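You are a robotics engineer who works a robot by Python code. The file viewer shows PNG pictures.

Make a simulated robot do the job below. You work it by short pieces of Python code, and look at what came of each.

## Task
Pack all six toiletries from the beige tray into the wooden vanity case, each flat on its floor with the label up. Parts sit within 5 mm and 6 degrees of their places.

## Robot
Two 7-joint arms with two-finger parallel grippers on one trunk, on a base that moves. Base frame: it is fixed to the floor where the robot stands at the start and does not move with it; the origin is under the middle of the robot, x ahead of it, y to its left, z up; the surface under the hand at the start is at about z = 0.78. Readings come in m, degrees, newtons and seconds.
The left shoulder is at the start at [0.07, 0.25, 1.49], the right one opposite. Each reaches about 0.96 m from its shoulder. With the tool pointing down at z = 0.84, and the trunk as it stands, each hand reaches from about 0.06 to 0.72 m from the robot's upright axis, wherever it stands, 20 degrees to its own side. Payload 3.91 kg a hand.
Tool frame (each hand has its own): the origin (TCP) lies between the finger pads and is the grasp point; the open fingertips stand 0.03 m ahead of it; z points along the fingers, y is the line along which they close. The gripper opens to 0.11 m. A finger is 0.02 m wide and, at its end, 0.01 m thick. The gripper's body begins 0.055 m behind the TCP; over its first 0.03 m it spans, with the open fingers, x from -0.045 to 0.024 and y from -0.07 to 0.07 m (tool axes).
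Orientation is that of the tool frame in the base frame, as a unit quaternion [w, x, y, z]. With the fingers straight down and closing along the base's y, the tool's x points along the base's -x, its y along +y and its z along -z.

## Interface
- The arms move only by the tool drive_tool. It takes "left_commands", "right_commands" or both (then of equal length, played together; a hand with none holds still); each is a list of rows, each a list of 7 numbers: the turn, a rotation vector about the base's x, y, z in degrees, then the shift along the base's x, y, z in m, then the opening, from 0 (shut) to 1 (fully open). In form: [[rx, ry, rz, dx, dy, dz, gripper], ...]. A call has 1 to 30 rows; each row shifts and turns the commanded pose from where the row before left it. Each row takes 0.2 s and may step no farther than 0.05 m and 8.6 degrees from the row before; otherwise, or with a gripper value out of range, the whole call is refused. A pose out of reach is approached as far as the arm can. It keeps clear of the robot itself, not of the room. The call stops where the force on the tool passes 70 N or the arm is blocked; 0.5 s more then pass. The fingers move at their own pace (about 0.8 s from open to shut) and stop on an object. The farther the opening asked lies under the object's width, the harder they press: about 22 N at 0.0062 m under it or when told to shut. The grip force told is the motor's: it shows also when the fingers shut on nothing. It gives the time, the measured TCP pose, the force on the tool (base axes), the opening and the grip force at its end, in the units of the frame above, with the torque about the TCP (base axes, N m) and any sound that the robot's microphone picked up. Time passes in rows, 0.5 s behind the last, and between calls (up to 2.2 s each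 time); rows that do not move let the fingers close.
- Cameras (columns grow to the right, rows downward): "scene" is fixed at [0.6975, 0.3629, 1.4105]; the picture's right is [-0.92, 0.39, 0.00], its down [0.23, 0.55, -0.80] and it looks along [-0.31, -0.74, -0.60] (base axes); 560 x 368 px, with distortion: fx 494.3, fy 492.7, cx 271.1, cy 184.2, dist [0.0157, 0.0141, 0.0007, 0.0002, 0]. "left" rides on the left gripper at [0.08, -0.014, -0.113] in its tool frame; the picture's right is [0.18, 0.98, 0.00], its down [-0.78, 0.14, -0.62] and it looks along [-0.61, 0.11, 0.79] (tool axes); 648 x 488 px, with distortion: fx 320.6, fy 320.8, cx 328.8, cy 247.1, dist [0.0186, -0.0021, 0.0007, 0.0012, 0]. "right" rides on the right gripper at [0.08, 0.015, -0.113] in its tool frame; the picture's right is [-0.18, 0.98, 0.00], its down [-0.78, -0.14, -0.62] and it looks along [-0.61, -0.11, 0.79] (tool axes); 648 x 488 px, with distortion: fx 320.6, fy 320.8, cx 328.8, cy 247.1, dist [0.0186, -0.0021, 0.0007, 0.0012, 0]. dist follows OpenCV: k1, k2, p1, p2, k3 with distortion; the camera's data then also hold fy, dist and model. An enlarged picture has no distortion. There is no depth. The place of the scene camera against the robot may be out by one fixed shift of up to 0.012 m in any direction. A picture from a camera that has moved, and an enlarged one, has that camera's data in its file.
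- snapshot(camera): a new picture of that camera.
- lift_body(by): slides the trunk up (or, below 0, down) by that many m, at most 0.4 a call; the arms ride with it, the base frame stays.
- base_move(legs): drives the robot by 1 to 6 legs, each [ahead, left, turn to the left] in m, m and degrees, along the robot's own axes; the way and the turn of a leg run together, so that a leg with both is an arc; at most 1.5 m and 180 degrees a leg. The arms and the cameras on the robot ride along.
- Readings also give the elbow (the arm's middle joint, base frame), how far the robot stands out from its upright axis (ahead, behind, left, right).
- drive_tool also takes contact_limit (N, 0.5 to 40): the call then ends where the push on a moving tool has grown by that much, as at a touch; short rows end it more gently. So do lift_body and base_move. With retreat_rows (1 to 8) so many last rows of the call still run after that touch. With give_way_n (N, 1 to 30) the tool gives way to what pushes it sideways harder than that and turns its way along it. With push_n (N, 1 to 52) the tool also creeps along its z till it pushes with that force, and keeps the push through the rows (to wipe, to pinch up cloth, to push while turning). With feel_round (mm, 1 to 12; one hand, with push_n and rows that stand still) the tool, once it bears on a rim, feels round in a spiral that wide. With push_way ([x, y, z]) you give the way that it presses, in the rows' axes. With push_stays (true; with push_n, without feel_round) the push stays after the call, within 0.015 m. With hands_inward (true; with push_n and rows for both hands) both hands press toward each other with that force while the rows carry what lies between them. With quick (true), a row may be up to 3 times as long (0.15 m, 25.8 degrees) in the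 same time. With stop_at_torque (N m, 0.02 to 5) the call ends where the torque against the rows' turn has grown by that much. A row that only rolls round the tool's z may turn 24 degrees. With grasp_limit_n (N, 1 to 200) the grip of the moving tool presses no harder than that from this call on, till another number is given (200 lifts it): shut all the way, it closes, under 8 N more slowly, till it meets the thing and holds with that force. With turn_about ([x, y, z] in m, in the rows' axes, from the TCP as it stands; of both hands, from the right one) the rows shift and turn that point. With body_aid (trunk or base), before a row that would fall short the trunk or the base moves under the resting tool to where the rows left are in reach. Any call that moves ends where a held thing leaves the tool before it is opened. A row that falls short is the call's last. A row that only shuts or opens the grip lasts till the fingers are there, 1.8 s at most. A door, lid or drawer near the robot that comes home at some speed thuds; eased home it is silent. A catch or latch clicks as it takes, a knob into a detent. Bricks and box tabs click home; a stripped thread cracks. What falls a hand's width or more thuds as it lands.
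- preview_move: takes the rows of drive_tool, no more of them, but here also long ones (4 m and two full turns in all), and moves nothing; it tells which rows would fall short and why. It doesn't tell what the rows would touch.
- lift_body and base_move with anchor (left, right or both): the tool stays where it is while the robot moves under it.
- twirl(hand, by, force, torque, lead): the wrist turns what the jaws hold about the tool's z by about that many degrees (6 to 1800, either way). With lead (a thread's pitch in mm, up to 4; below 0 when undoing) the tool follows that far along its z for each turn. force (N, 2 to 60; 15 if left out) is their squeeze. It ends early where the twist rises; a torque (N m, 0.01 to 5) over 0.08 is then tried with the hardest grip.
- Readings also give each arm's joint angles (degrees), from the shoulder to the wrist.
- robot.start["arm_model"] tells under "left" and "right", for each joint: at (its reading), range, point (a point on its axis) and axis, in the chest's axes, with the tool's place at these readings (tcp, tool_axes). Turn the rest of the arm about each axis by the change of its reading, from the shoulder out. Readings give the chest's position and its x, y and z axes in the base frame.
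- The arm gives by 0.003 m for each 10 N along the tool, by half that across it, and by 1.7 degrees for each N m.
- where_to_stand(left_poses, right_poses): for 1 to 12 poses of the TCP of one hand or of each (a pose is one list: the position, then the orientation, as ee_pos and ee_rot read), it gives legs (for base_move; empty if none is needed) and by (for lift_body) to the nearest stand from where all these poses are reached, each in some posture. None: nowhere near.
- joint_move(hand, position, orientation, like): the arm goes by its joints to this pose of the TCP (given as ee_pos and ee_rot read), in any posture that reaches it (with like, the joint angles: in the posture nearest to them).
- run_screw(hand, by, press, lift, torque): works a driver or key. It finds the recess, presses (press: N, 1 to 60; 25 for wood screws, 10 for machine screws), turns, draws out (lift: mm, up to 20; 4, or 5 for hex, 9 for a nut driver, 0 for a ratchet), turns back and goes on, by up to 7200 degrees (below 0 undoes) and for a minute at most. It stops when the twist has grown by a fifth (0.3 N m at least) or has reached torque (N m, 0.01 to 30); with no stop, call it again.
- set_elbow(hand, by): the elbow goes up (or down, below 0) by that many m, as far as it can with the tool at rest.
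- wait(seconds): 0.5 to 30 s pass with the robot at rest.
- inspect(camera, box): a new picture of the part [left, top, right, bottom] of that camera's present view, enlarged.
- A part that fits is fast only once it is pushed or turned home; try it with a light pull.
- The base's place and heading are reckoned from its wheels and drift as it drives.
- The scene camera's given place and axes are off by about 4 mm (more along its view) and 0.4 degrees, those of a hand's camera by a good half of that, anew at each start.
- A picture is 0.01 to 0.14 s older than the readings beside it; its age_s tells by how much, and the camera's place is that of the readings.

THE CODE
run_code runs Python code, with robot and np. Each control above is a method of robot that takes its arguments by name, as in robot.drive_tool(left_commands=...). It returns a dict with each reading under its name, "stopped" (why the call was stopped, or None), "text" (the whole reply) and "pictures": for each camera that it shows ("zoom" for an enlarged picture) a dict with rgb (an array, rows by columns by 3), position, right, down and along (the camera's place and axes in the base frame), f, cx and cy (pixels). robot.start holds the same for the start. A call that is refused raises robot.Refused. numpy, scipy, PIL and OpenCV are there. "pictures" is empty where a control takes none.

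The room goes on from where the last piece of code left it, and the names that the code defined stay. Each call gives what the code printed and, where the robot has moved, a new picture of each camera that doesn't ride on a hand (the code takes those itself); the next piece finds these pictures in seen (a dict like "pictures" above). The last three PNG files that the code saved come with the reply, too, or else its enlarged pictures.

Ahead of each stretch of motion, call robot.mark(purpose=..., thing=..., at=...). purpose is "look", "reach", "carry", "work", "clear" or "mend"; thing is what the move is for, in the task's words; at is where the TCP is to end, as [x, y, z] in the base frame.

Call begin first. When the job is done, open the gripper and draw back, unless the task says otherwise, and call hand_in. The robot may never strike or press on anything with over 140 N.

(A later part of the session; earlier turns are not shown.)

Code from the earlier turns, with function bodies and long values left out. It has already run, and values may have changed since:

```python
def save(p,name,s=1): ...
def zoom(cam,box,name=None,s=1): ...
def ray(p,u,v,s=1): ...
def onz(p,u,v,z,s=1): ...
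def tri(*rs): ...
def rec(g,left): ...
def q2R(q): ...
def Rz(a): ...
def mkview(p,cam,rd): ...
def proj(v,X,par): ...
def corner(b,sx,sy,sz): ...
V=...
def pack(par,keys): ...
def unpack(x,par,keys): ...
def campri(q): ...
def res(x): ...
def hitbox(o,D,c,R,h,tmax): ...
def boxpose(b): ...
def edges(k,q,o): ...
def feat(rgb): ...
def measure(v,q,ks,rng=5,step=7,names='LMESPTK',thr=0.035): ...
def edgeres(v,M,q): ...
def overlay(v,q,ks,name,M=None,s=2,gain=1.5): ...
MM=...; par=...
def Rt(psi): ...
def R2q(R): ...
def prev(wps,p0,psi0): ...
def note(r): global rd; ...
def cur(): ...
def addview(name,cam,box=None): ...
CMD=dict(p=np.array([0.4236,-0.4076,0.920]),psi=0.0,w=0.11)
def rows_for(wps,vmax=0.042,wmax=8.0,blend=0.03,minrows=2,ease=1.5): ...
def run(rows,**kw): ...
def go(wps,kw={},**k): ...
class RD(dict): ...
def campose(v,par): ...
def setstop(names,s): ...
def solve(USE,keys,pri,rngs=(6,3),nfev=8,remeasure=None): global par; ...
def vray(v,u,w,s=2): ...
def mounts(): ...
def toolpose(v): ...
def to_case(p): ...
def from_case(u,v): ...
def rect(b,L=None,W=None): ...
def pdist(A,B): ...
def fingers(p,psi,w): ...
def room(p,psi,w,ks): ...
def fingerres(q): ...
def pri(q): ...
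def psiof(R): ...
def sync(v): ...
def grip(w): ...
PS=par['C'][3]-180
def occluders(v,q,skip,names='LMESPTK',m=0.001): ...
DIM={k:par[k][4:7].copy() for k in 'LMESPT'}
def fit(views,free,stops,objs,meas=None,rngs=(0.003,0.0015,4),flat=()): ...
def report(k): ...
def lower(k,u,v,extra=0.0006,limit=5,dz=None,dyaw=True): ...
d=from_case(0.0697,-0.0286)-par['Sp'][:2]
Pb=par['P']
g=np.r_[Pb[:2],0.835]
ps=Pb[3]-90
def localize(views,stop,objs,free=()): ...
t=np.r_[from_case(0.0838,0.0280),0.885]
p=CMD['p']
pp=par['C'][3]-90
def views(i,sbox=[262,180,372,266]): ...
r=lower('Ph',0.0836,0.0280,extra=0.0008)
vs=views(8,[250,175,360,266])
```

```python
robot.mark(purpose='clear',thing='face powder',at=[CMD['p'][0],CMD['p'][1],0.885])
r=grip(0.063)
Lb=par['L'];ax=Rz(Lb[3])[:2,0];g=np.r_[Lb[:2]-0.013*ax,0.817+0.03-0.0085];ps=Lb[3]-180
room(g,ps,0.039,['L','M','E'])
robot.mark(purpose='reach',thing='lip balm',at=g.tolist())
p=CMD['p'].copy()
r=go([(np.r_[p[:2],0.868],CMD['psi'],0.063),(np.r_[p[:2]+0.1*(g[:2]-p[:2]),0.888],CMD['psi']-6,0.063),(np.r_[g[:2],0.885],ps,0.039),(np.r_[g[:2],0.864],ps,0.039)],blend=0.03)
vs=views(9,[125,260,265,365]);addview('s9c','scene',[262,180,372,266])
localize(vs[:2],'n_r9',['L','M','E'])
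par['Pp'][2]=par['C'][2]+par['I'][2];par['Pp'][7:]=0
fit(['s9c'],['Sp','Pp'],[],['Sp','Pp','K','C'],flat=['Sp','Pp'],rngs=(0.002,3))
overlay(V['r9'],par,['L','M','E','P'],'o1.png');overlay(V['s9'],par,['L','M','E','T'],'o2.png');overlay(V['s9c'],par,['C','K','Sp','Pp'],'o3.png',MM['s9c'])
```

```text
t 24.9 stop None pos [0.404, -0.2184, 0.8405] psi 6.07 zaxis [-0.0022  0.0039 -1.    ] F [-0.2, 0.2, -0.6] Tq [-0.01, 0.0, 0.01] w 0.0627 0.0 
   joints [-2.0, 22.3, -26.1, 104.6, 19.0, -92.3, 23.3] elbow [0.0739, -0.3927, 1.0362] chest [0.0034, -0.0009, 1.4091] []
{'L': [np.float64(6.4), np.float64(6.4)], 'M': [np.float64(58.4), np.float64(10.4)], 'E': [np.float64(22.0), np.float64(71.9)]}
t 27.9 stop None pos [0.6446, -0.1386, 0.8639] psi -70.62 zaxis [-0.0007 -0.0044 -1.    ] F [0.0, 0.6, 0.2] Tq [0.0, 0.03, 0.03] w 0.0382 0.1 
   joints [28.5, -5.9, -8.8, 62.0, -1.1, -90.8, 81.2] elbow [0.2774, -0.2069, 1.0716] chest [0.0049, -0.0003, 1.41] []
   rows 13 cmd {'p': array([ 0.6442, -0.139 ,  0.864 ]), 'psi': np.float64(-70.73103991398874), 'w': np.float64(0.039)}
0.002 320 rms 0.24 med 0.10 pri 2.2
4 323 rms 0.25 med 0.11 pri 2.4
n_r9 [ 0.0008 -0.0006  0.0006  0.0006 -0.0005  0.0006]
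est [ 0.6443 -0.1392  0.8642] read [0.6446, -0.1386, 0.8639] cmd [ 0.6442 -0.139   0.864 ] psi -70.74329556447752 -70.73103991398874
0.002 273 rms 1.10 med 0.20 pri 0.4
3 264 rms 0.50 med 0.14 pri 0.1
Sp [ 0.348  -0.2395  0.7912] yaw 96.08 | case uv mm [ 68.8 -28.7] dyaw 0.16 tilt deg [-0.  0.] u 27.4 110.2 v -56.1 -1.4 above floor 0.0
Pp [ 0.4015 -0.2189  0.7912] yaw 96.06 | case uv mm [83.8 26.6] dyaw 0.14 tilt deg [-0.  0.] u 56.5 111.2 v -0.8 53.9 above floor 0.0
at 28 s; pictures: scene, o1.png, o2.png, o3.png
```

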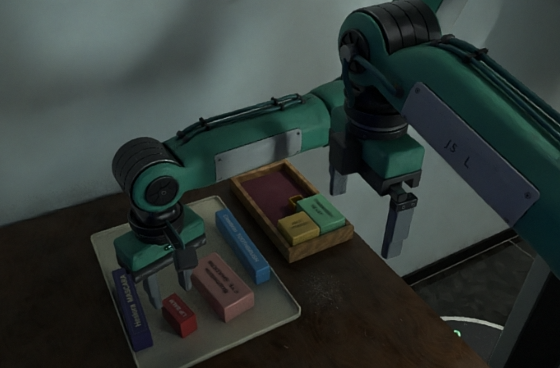

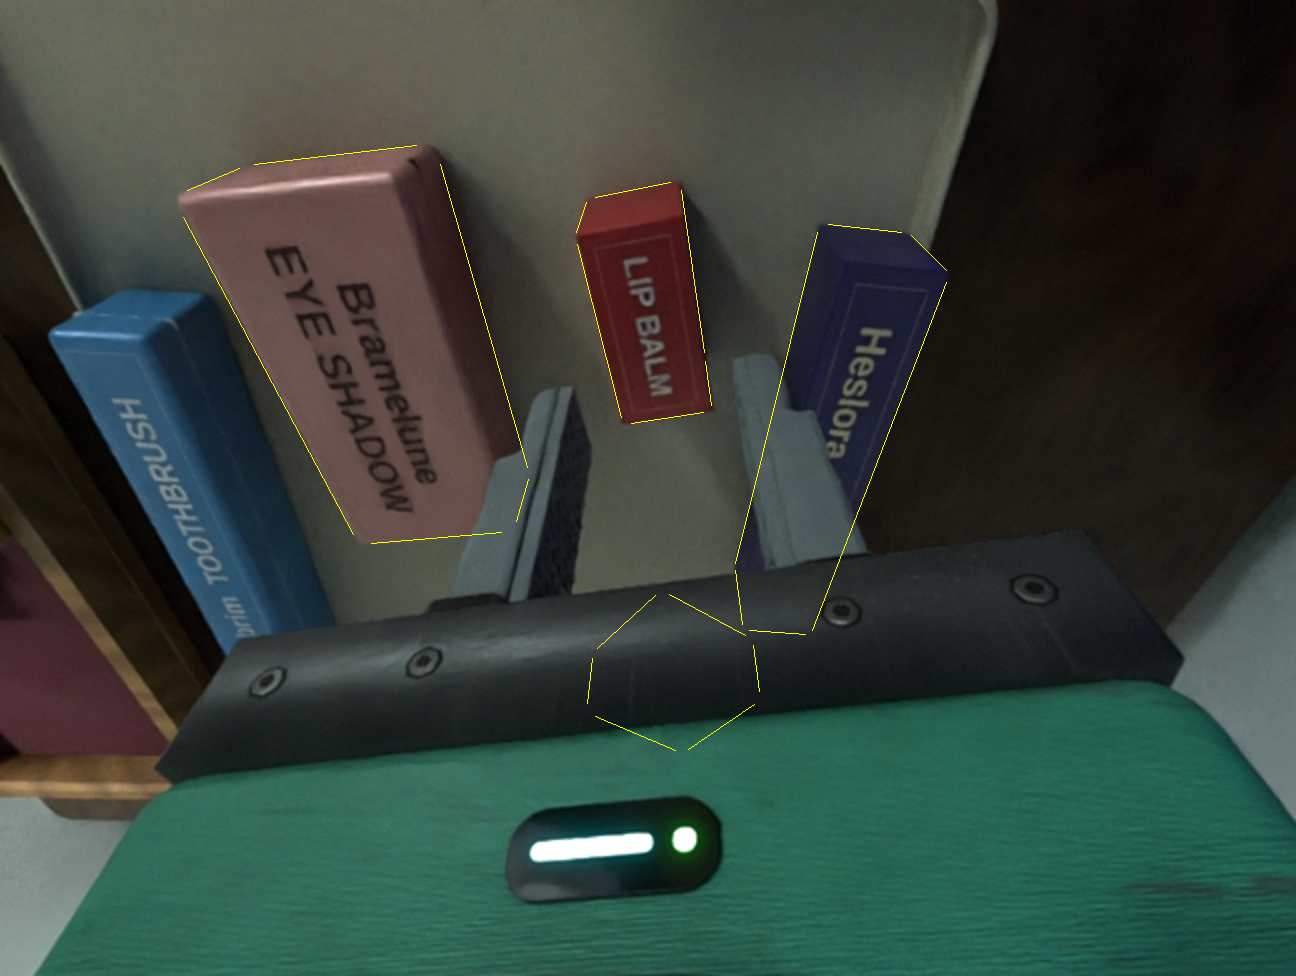

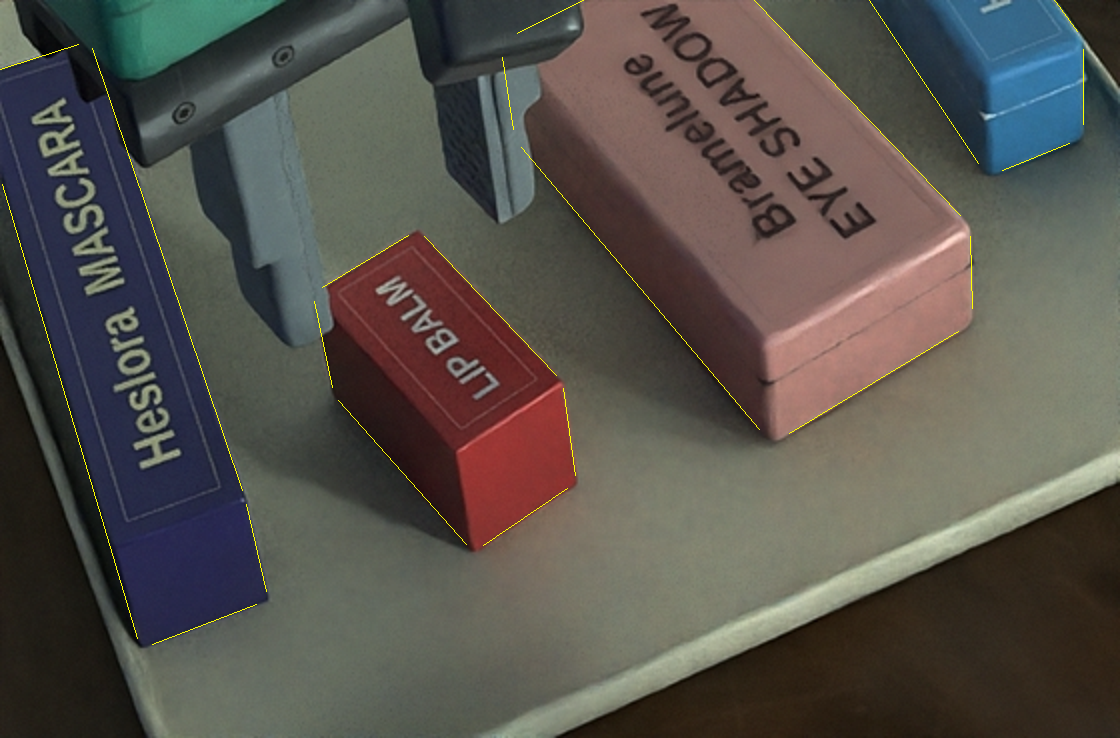

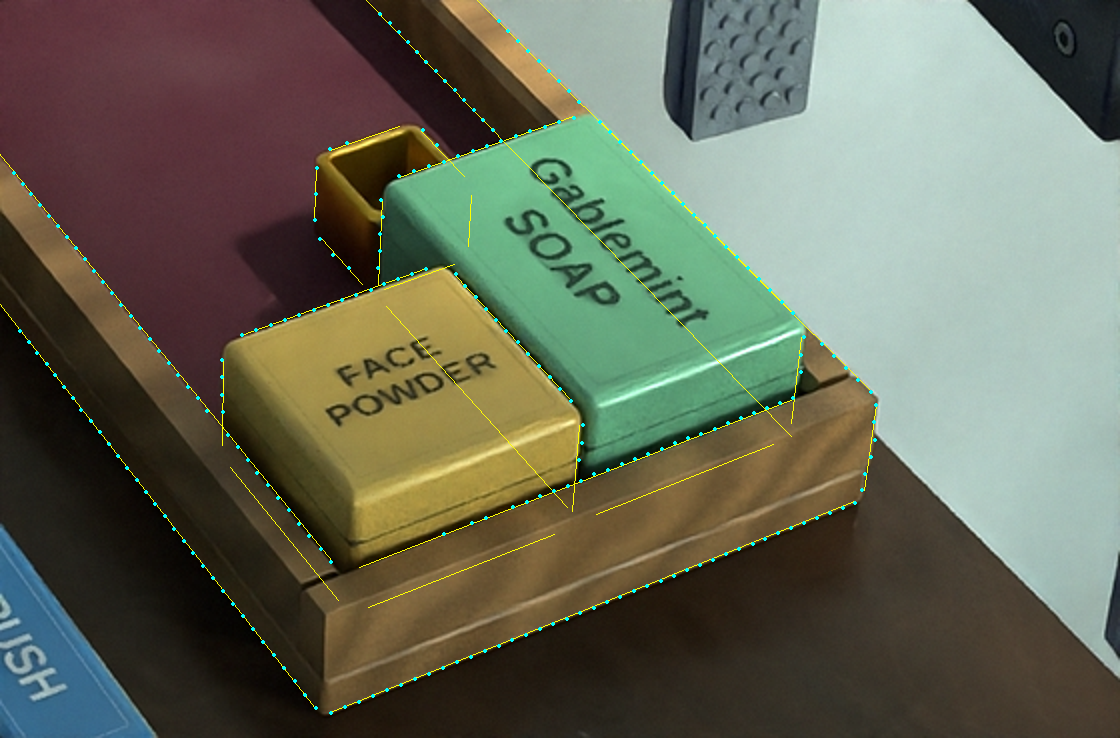

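```python
r=go([(g,ps,0.039)],vmax=0.012)
assert abs(r['right_ee_pos'][2]-g[2])<0.0025 and abs(r['right_wrist_force'][2])<3
r=grip(0.0)
assert 0.022<r['right_grip_width']<0.029
t=np.r_[from_case(0.027-0.013,0.0142),0.888]
robot.mark(purpose='carry',thing='lip balm',at=[t[0],t[1],0.847])
p=CMD['p']
r=go([(np.r_[p[:2],0.903],CMD['psi'],0),(np.r_[t[:2],0.903],PS,0),(t,PS,0)],vmax=0.04,blend=0.03)
vs=views(10,[250,165,360,256])
par['Lh']=np.r_[CMD['p'][:2]+0.013*Rz(PS+180)[:2,0],CMD['p'][2]-0.0555,CMD['psi']+180,DIM['L']]
fit(vs,['Lh'],['n_r10'],['Lh','Pp','Sp','K','C','T'])
overlay(V['r10a'],par,['C','Lh','Pp','Sp'],'o2.png',MM['r10a']);overlay(V['s10'],par,['C','Lh','Pp','Sp'],'o3.png',MM['s10'])
```

```text
t 29.2 stop None pos [0.6461, -0.1393, 0.8374] psi -70.62 zaxis [ 0.0021 -0.0039 -1.    ] F [-0.1, 0.2, -1.4] Tq [-0.03, 0.02, 0.02] w 0.0382 0.0 
   joints [28.7, -6.0, -8.6, 57.6, -1.2, -86.6, 81.1] elbow [0.2778, -0.2061, 1.072] chest [0.005, -0.0002, 1.4099] []
   rows 4 cmd {'p': array([ 0.6442, -0.139 ,  0.8385]), 'psi': np.float64(-70.73103991398874), 'w': np.float64(0.039)}
t 29.7 stop None pos [0.6458, -0.1396, 0.8373] psi -70.62 zaxis [-0.0007 -0.0044 -1.    ] F [-0.8, 0.4, 0.1] Tq [0.02, 0.04, 0.0] w 0.025 22.5 
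   joints [28.7, -5.9, -8.6, 57.6, -1.2, -86.7, 81.1] elbow [0.2778, -0.2053, 1.0705] chest [0.005, -0.0002, 1.4099] []
t 32.4 stop None pos [0.3972, -0.2902, 0.8882] psi -84.00 zaxis [ 0.0001 -0.0028 -1.    ] F [0.2, -0.9, -0.2] Tq [0.02, -0.01, -0.01] w 0.025 21.2 
   joints [-8.6, 3.8, 3.1, 112.1, 4.1, -103.5, 82.5] elbow [0.0284, -0.2745, 1.0107] chest [0.0042, -0.0003, 1.4096] []
   rows 11 cmd {'p': array([ 0.3964, -0.2896,  0.888 ]), 'psi': np.float64(-84.08356196221705), 'w': np.float64(0.0)}
0.003 842 rms 0.93 med 0.24 pri 10.3
0.0015 897 rms 0.52 med 0.24 pri 11.4
4 899 rms 0.58 med 0.23 pri 7.8
n_r10 [ 0.0008 -0.0014 -0.0003 -0.0011 -0.0013  0.0023]
Lh [ 0.3958 -0.2774  0.8348] yaw 95.20 | case uv mm [26.2 14.8] dyaw -0.72 tilt deg [ 0.23 -0.32] u -1.2 53.5 v 1.4 28.3 above floor 43.6
at 32 s; pictures: scene, o2.png, o3.png
```

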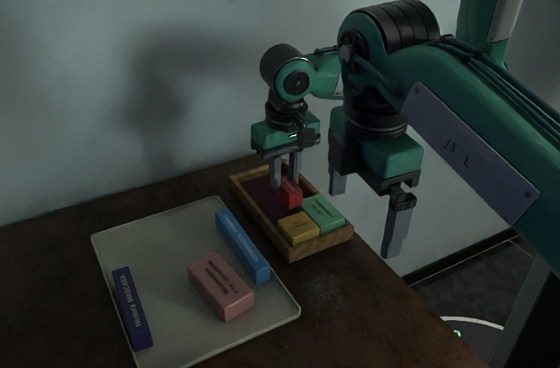

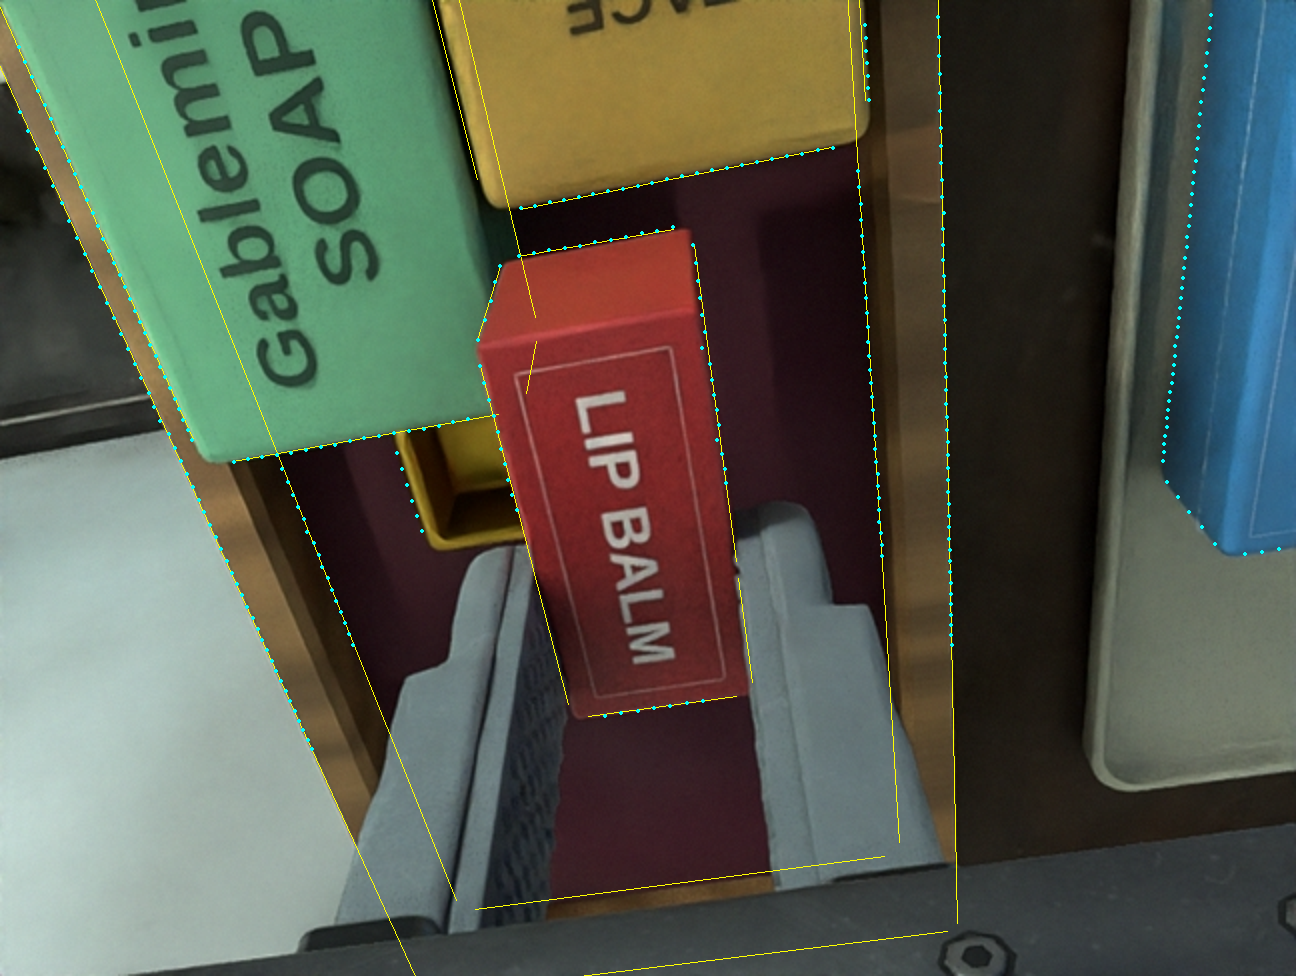

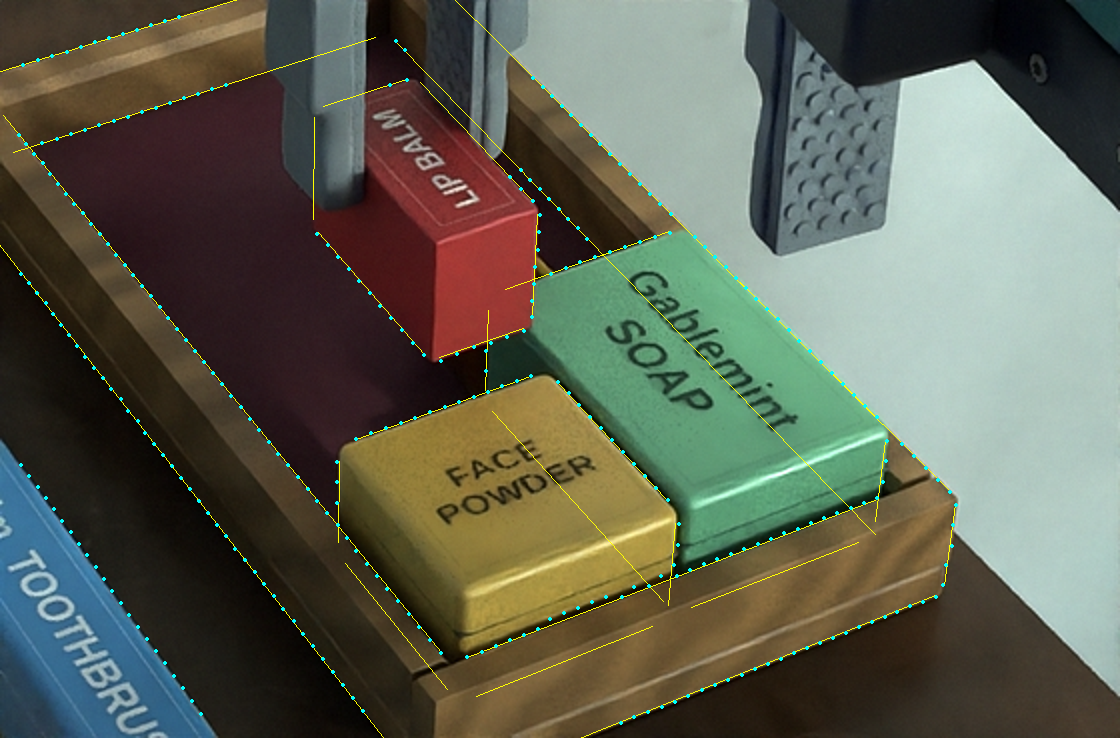

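```python
def lower2(k,uv_in,uv_end,dyaw,extra=0.0008,limit=5,h=None,slant=3):
    b=par[k];d=from_case(*uv_in)-b[:2];e=from_case(*uv_end)-from_case(*uv_in)
    if h is None: h=b[2]-par['C'][2]-par['I'][2]+extra
    print('corr',d,e,dyaw,h);g_=CMD['w']/0.11
    n=int(np.ceil((h-0.006)/0.0048))
    rows=[[0,0,dyaw,d[0],d[1],-0.003,g_]]+[[0,0,0,0,0,-(h-0.006)/n,g_] for _ in range(n)]+[[0,0,0,0,0,-0.002,g_],[0,0,0,0,0,-0.001,g_]]
    for rr in rows[-2-slant:-2]: rr[3]+=e[0]/slant;rr[4]+=e[1]/slant
    return run([list(map(float,r)) for r in rows],contact_limit=limit)
r=lower2('Lh',(0.0272,0.0143),(0.0282,0.0132),0.4)
vs=views(11,[250,165,360,256])
par['Lp']=par['Lh'].copy();par['Lp'][:2]=from_case(0.028,0.0132);par['Lp'][2]=par['C'][2]+par['I'][2]
fit(vs,['Lp'],['n_r11'],['Lp','Pp','Sp','K','C','T'])
overlay(V['r11a'],par,['C','Lp','Pp','Sp'],'o2.png',MM['r11a']);overlay(V['s11'],par,['C','Lp','Pp','Sp'],'o3.png',MM['s11'])
```

```text
corr [-0.0007  0.001 ] [-0.0012  0.0009] 0.4 0.04438962295331996
t 35.3 stop stopped in row 11 (right hand): the force on the tool changed by as much as was asked; the commanded pose now lies on the row's line, as far along as the tool got pos [0.3947, -0.288, 0.846] psi -83.43 zaxis [ 0.0002 -0.0028 -1.    ] F [1.0, -0.7, 0.3] Tq [0.01, -0.01, -0.02] w 0.025 22.0 
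   joints [-9.7, 3.4, 2.8, 106.4, 3.6, -96.8, 81.8] elbow [0.0262, -0.2737, 1.013] chest [0.0036, -0.0001, 1.4086] []
   rows 11 cmd {'p': array([ 0.3945, -0.2877,  0.8436]), 'psi': np.float64(-83.68356196221704), 'w': np.float64(0.0)}
time_s: 35.3
left_ee_pos: [0.4236, -0.0082, 1.038]
left_ee_rot: [-0.001, 0.0, 1.0, 0.001]
left_wrist_force: [0.4, -0.7, 0.2]
left_ft_torque: [-0.02, -0.01, -0.01]
left_grip_width: 0.1099
left_finger_force: 0.0
left_joint angles: [46.3, 16.6, -72.4, 110.6, 50.8, -105.2, 81.9]
left_elbow: [0.3534, 0.3465, 1.1451]
right_ee_pos: [0.3947, -0.288, 0.846]
right_ee_rot: [0.001, 0.665, 0.746, -0.001]
right_wrist_force: [1.0, -0.7, 0.3]
right_ft_torque: [0.01, -0.01, -0.02]
right_grip_width: 0.025
right_finger_force: 22.0
right_joint angles: [-9.7, 3.4, 2.8, 106.4, 3.6, -96.8, 81.8]
right_elbow: [0.0262, -0.2737, 1.013]
right joints allow a turn about the tool's z of: [40.0, -320.0]
trunk travel left (down, up): [-0.845, 0.095]
robot x, y, heading: [0.0024, 0.0005, 0.1]
stands out: [0.469, 0.29, 0.415, 0.334]
chest position: [0.0036, -0.0001, 1.4086]
chest axes: [[1.0, 0.0, -0.0026], [0.0, 1.0, 0.0003], [0.0026, -0.0003, 1.0]]
stopped in row 11 (right hand): the force on the tool changed by as much as was asked; the commanded pose now lies on the row's line, as far along as the tool got
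0.003 721 rms 1.09 med 0.29 pri 22.2
0.0015 721 rms 0.56 med 0.27 pri 14.5
4 755 rms 0.69 med 0.26 pri 8.7
n_r11 [-0.0008 -0.0011  0.0012 -0.0027 -0.0015  0.0008]
Lp [ 0.3933 -0.2764  0.7914] yaw 96.42 | case uv mm [27.4 12.5] dyaw 0.51 tilt deg [ 0.11 -0.  ] u 0.1 54.7 v -0.9 25.9 above floor 0.2
at 35 s; pictures: scene, o2.png, o3.png
```

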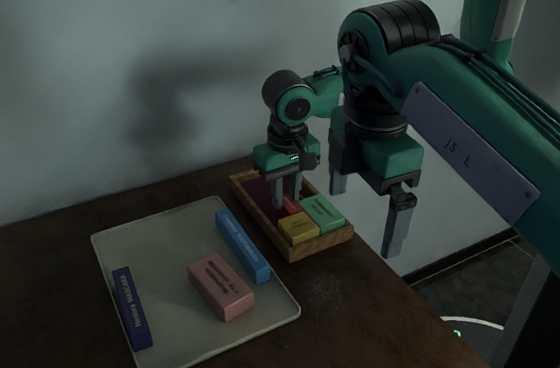

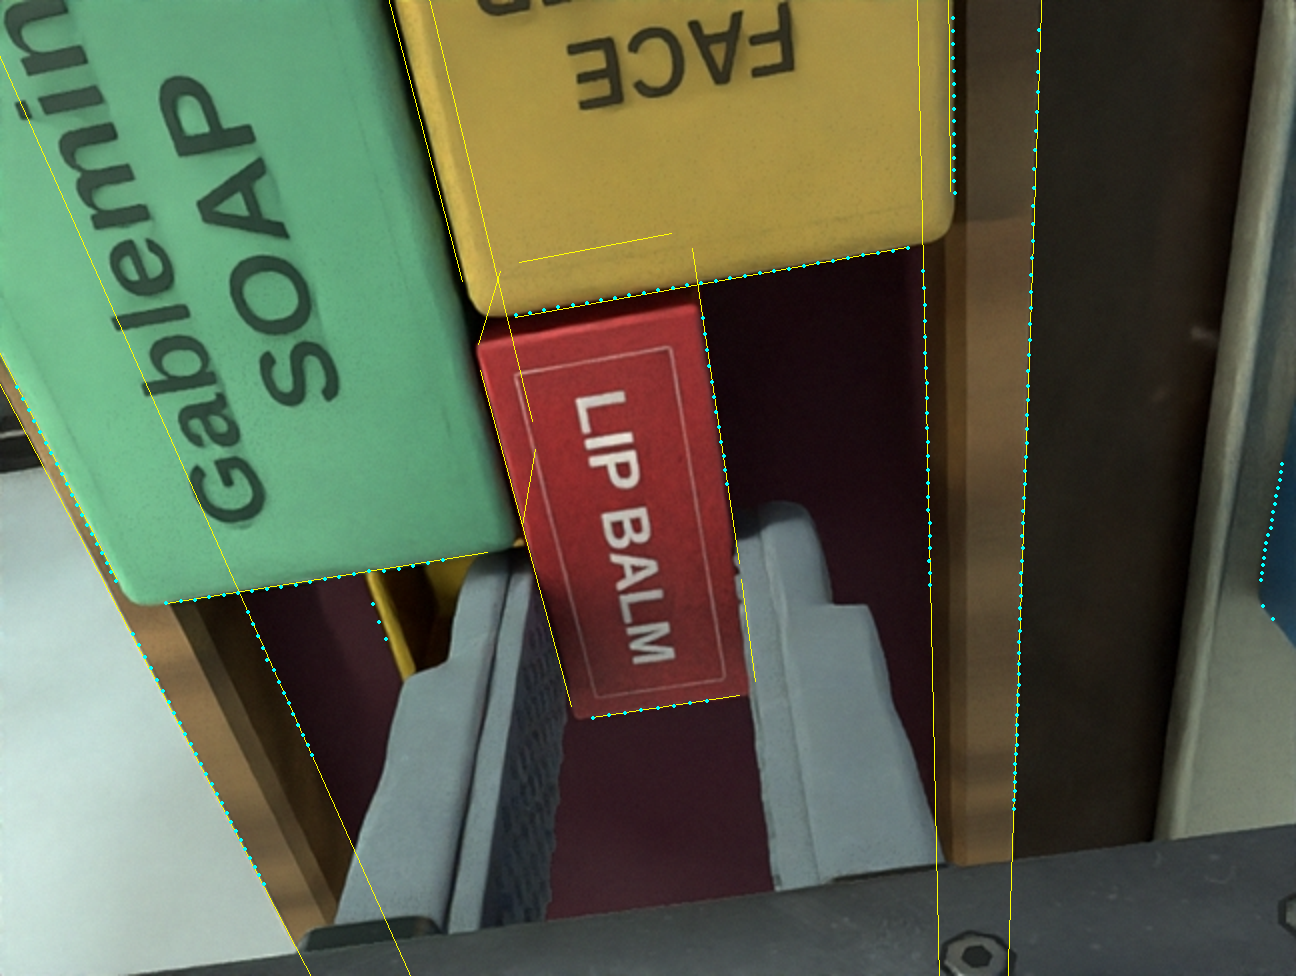

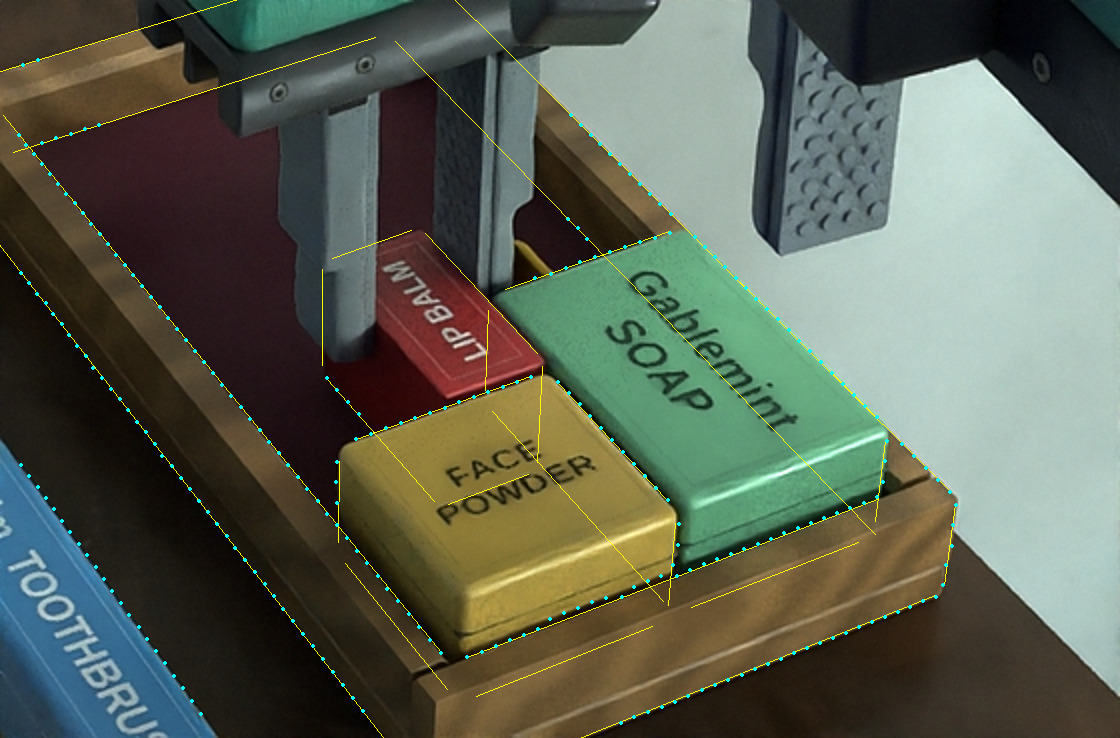

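```python
CMD['p']=toolpose(V['r11a'])[0];CMD['psi']=-83.5
robot.mark(purpose='clear',thing='lip balm',at=[CMD['p'][0],CMD['p'][1],0.885])
r=grip(0.034)
Mb=par['M'];g=np.r_[Mb[:2],0.8355];ps=Mb[3]-180
robot.mark(purpose='reach',thing='mascara',at=g.tolist())
p=CMD['p'].copy()
r=go([(np.r_[p[:2],0.89],CMD['psi'],0.034),(np.r_[g[:2],0.885],ps,0.04),(np.r_[g[:2],0.864],ps,0.04)],blend=0.028)
vs=views(12,[85,245,245,365]);addview('s12c','scene',[250,165,360,256])
localize(vs[:2],'n_r12',['M','E'])
par['Lp'][2]=par['C'][2]+par['I'][2];par['Lp'][7:]=0
fit(['s12c'],['Sp','Pp','Lp'],[],['Sp','Pp','Lp','K','C'],flat=['Sp','Pp','Lp'],rngs=(0.002,3))
overlay(V['r12'],par,['M','E'],'o1.png');overlay(V['s12'],par,['M','E','T'],'o2.png');overlay(V['s12c'],par,['C','K','Sp','Pp','Lp'],'o3.png',MM['s12c'])
```

```text
t 35.8 stop None pos [0.3945, -0.2879, 0.8461] psi -83.43 zaxis [ 0.0002 -0.0028 -1.    ] F [-0.1, 0.4, -0.4] Tq [0.01, 0.02, -0.02] w 0.0345 0.0 
   joints [-9.7, 3.3, 2.8, 106.4, 3.6, -96.9, 81.8] elbow [0.0262, -0.2737, 1.013] chest [0.0036, -0.0001, 1.4086] []
t 38.9 stop None pos [0.7024, -0.168, 0.8627] psi -87.08 zaxis [-0.0028 -0.0029 -1.    ] F [0.3, -0.7, -0.1] Tq [0.0, 0.01, 0.01] w 0.0404 0.0 
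   joints [38.6, -6.4, -1.6, 45.7, -4.1, -84.4, 92.6] elbow [0.3346, -0.205, 1.1121] chest [0.0053, -0.0007, 1.4103] []
   rows 11 cmd {'p': array([ 0.7018, -0.1698,  0.864 ]), 'psi': np.float64(-86.9760495038031), 'w': np.float64(0.04)}
0.002 304 rms 0.34 med 0.11 pri 1.2
4 306 rms 0.43 med 0.11 pri 1.0
n_r12 [ 0.      0.0001  0.0004 -0.0001 -0.0015 -0.0005]
est [ 0.7013 -0.1682  0.8637] read [0.7024, -0.168, 0.8627] cmd [ 0.7018 -0.1698  0.864 ] psi -86.91575433716444 -86.9760495038031
0.002 346 rms 0.81 med 0.17 pri 0.3
3 335 rms 0.42 med 0.14 pri 0.1
Sp [ 0.348  -0.2395  0.7912] yaw 95.99 | case uv mm [ 68.8 -28.8] dyaw 0.07 tilt deg [-0.  0.] u 27.5 110.2 v -56.1 -1.5 above floor 0.0
Pp [ 0.4014 -0.2188  0.7912] yaw 96.06 | case uv mm [83.9 26.5] dyaw 0.14 tilt deg [-0.  0.] u 56.6 111.2 v -0.9 53.8 above floor 0.0
Lp [ 0.3931 -0.2764  0.7912] yaw 96.31 | case uv mm [27.5 12.3] dyaw 0.39 tilt deg [-0. -0.] u 0.2 54.7 v -1.1 25.6 above floor 0.0
at 39 s; pictures: scene, o1.png, o2.png, o3.png
```

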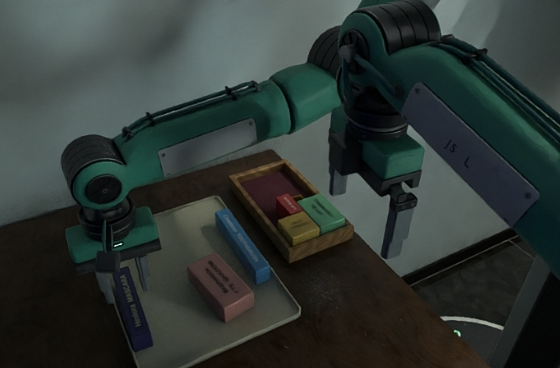

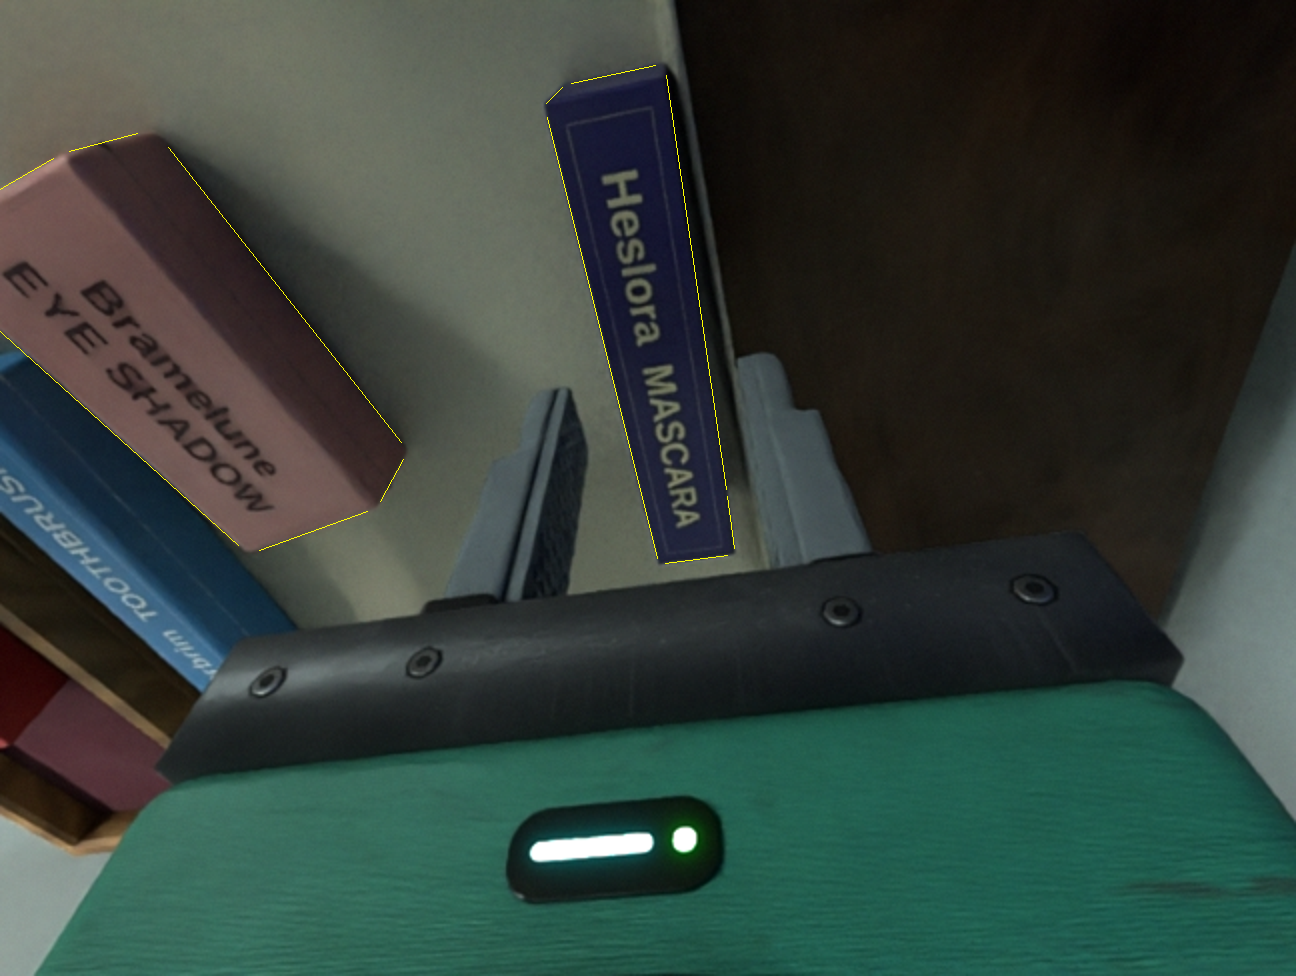

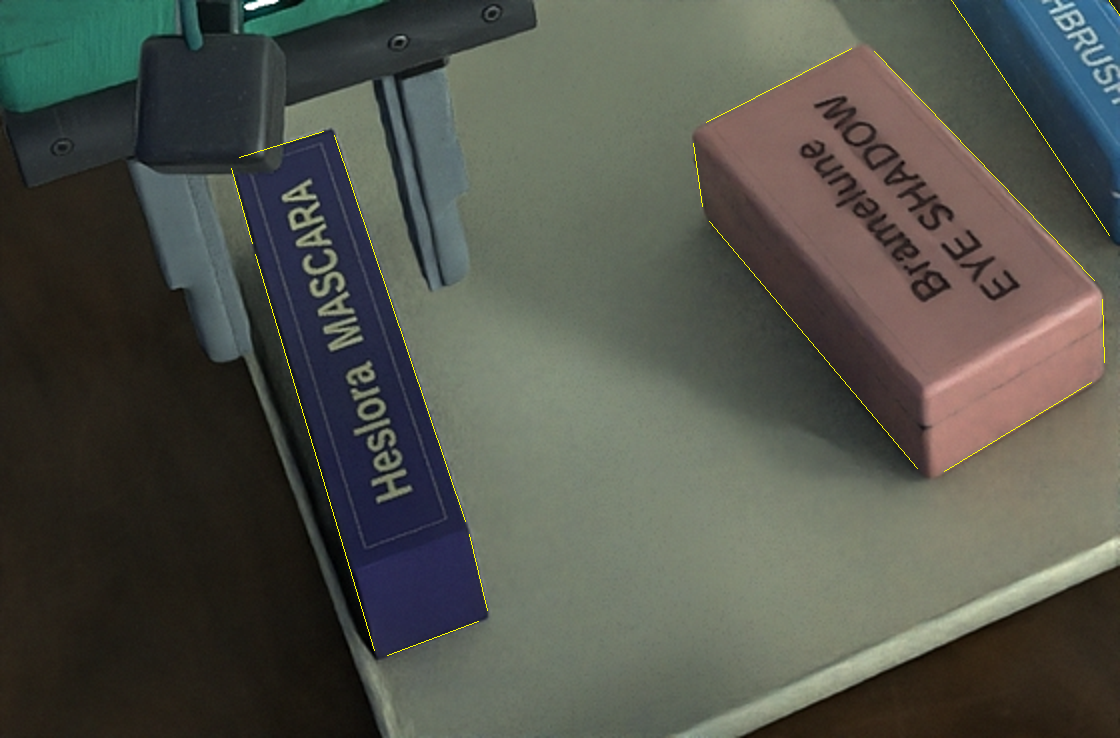

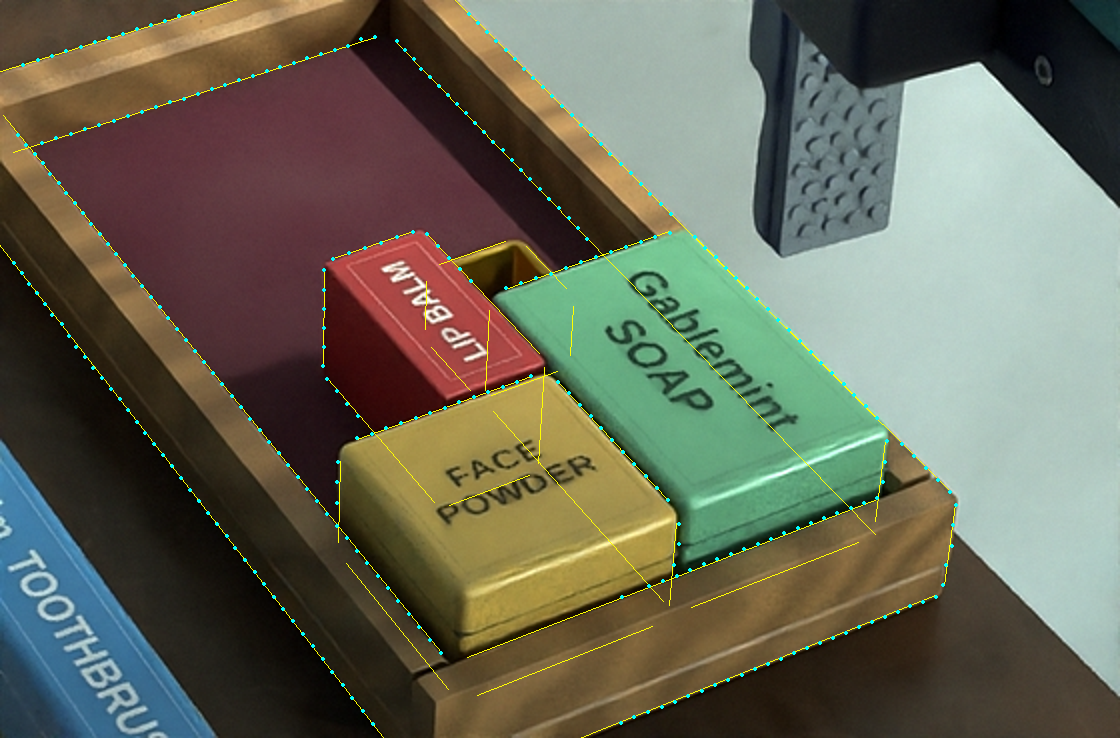

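```python
r=go([(g+[0,0,0.0005],ps,0.04)],vmax=0.014)
assert abs(r['right_ee_pos'][2]-g[2])<0.003 and abs(r['right_wrist_force'][2])<3
r=grip(0.0)
assert 0.022<r['right_grip_width']<0.029
t=np.r_[from_case(-0.046,-0.042),0.873]
robot.mark(purpose='carry',thing='mascara',at=[t[0],t[1],0.843])
p=CMD['p']
r=go([(np.r_[p[:2],0.903],CMD['psi'],0),(np.r_[t[:2],0.908],PS,0),(t,PS,0)],vmax=0.04,blend=0.026)
vs=views(13,[235,140,355,236])
par['Mh']=np.r_[CMD['p'][:2],CMD['p'][2]-0.0525,CMD['psi']+180,DIM['M']]
fit(vs,['Mh'],['n_r13'],['Mh','Lp','Pp','Sp','K','C','T'])
overlay(V['r13'],par,['C','Mh','Lp','Sp'],'o2.png',MM['r13']);overlay(V['s13'],par,['C','Mh','Lp','Sp'],'o3.png',MM['s13'])
```

```text
t 40.1 stop None pos [0.7025, -0.1705, 0.8355] psi -87.08 zaxis [-0.0028 -0.0029 -1.    ] F [0.3, -0.3, 0.3] Tq [-0.01, 0.04, 0.0] w 0.0404 0.0 
   joints [40.1, -6.1, -1.3, 38.8, -4.0, -79.0, 92.6] elbow [0.3409, -0.2062, 1.1172] chest [0.0053, -0.0007, 1.4103] []
   rows 4 cmd {'p': array([ 0.7018, -0.1698,  0.836 ]), 'psi': np.float64(-86.9760495038031), 'w': np.float64(0.04)}
t 40.6 stop None pos [0.7026, -0.1709, 0.8351] psi -87.08 zaxis [-0.0042 -0.0015 -1.    ] F [-0.8, 1.0, -0.2] Tq [0.01, -0.02, -0.02] w 0.0252 22.2 
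   joints [40.2, -6.1, -1.2, 38.6, -4.0, -78.9, 92.6] elbow [0.3423, -0.2077, 1.1202] chest [0.0052, -0.0007, 1.4103] []
t 43.8 stop None pos [0.3464, -0.3578, 0.8717] psi -84.25 zaxis [ 0.0001 -0.0028 -1.    ] F [0.0, 0.8, -0.4] Tq [0.03, -0.03, 0.02] w 0.0252 22.1 
   joints [-15.8, 6.6, 11.9, 113.9, 9.5, -99.4, 76.1] elbow [-0.0197, -0.3009, 1.0184] chest [0.0043, -0.0005, 1.4091] []
   rows 14 cmd {'p': array([ 0.3467, -0.3551,  0.873 ]), 'psi': np.float64(-84.08356196221705), 'w': np.float64(0.0)}
0.003 623 rms 1.48 med 0.39 pri 28.5
0.0015 529 rms 0.83 med 0.25 pri 10.1
4 690 rms 0.95 med 0.31 pri 15.2
n_r13 [ 0.0007 -0.0011  0.0009  0.0003 -0.0052  0.0024]
Mh [ 0.347  -0.3584  0.819 ] yaw 95.44 | case uv mm [-49.3 -42. ] dyaw -0.47 tilt deg [ 0.31 -0.48] u -118.4 19.7 v -55.8 -28.2 above floor 27.8
at 44 s; pictures: scene, o2.png, o3.png
```

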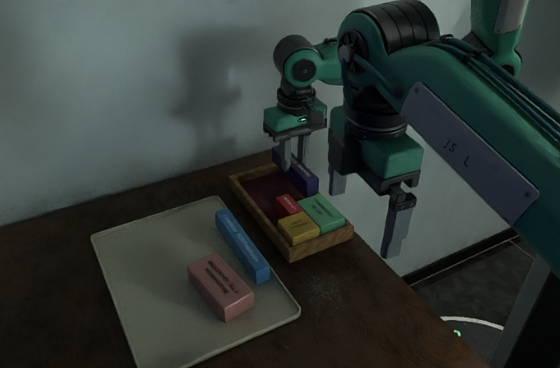

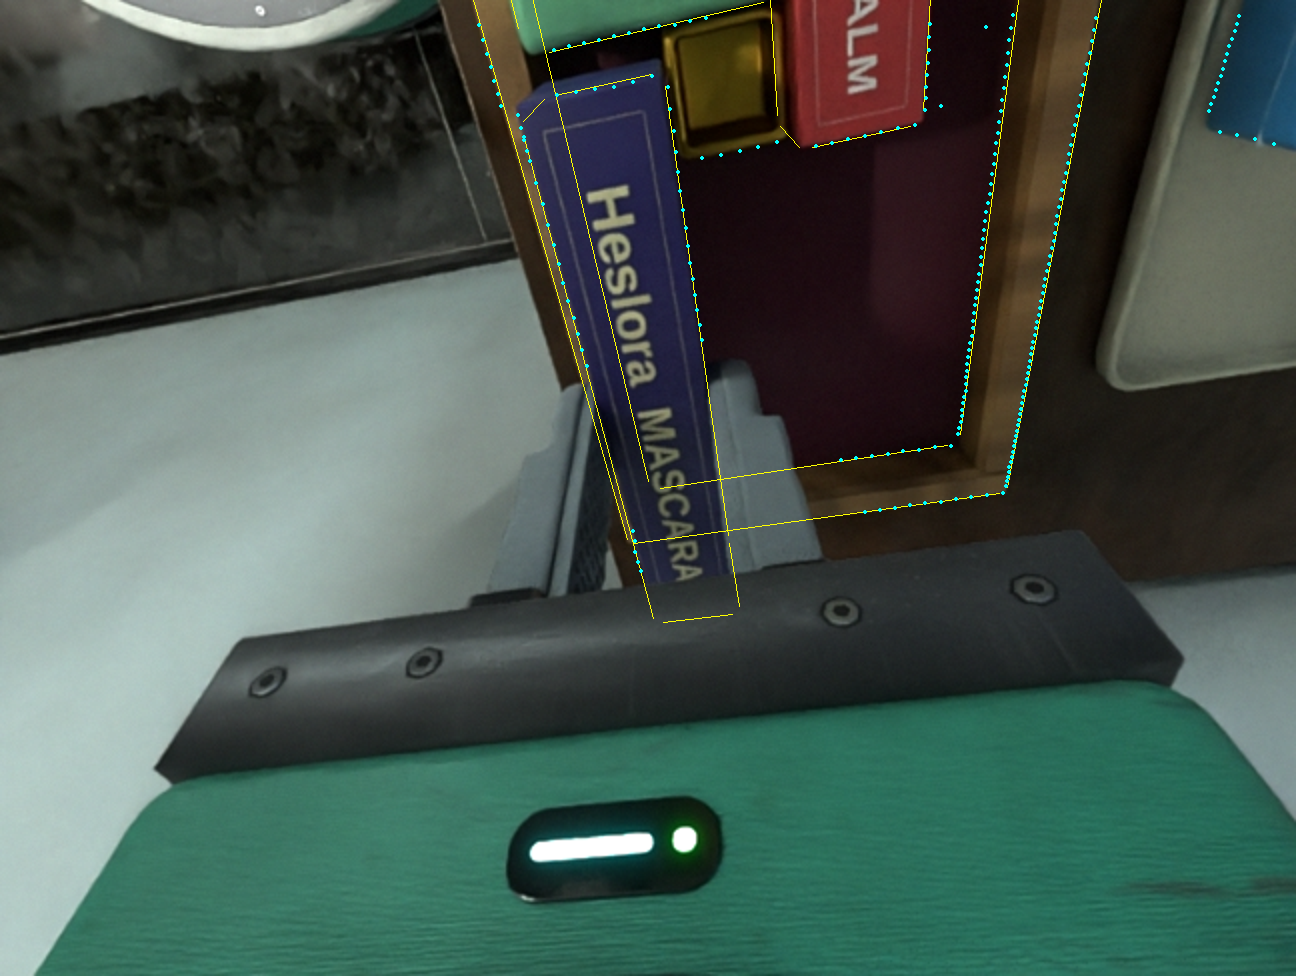

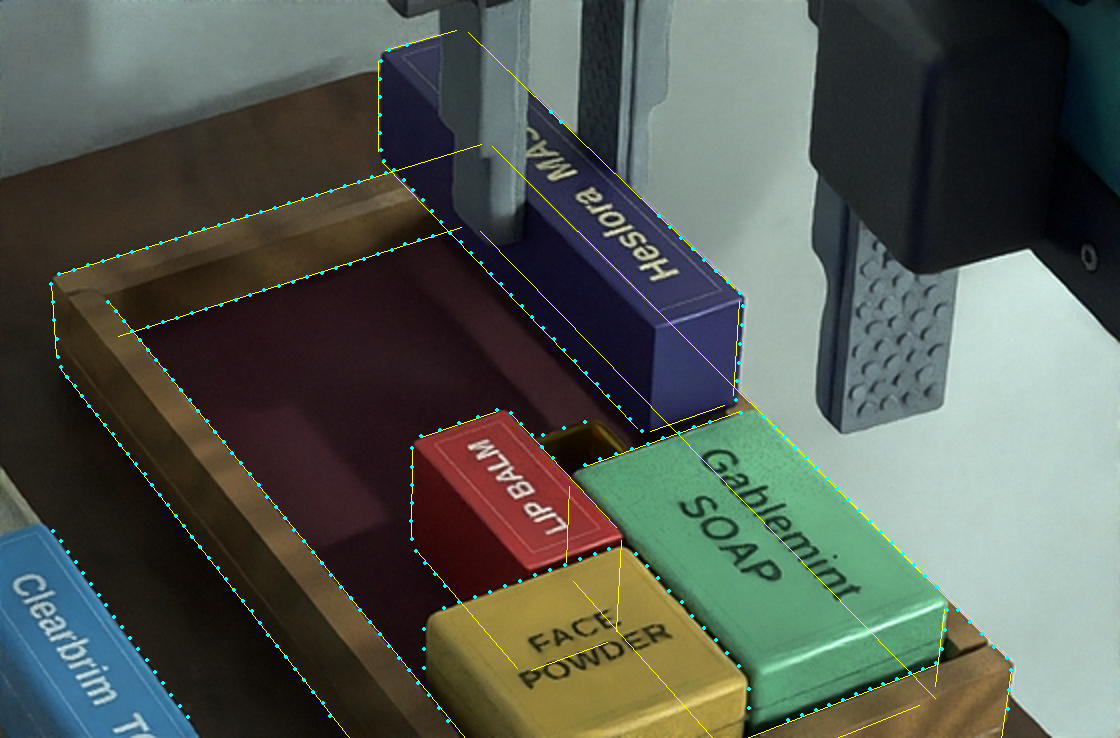

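```python
addview('r13b','right',[220,0,420,150]);setstop(['r13b'],'n_r13');addview('s13b','scene',[262,138,347,204])
par['Mh']=np.r_[from_case(-0.0475,-0.0425),0.8195,95.7,DIM['M']];par['n_r13'][:]=0
fit(['r13','r13a','r13b','s13','s13b'],['Mh'],['n_r13'],['Mh','Lp','Pp','Sp','K','C','T'],rngs=(0.004,0.003,0.002,0.001,4))
print(toolpose(V['r13'])[0],DIM['M'])
overlay(V['r13b'],par,['C','Mh','Lp','Sp'],'o1.png',MM['r13b']);overlay(V['r13a'],par,['C','Mh','Lp','Sp'],'o2.png',MM['r13a']);overlay(V['s13b'],par,['C','Mh','Lp','Sp'],'o3.png',MM['s13b'])
```

```text
0.004 1109 rms 2.43 med 0.51 pri 8.2
0.003 1159 rms 1.19 med 0.31 pri 12.6
0.002 1239 rms 0.80 med 0.27 pri 17.0
0.001 1233 rms 0.68 med 0.26 pri 12.4
4 1212 rms 0.69 med 0.22 pri 10.7
n_r13 [ 0.0016 -0.001   0.001  -0.0003 -0.0018  0.0023]
Mh [ 0.3474 -0.3557  0.8202] yaw 95.53 | case uv mm [-46.7 -41.3] dyaw -0.38 tilt deg [ 0.19 -0.12] u -115.8 22.3 v -55.0 -27.7 above floor 29.0
[ 0.3476 -0.3575  0.8727] [0.1379 0.0264 0.0339]
at 44 s; pictures: o1.png, o2.png, o3.png
```

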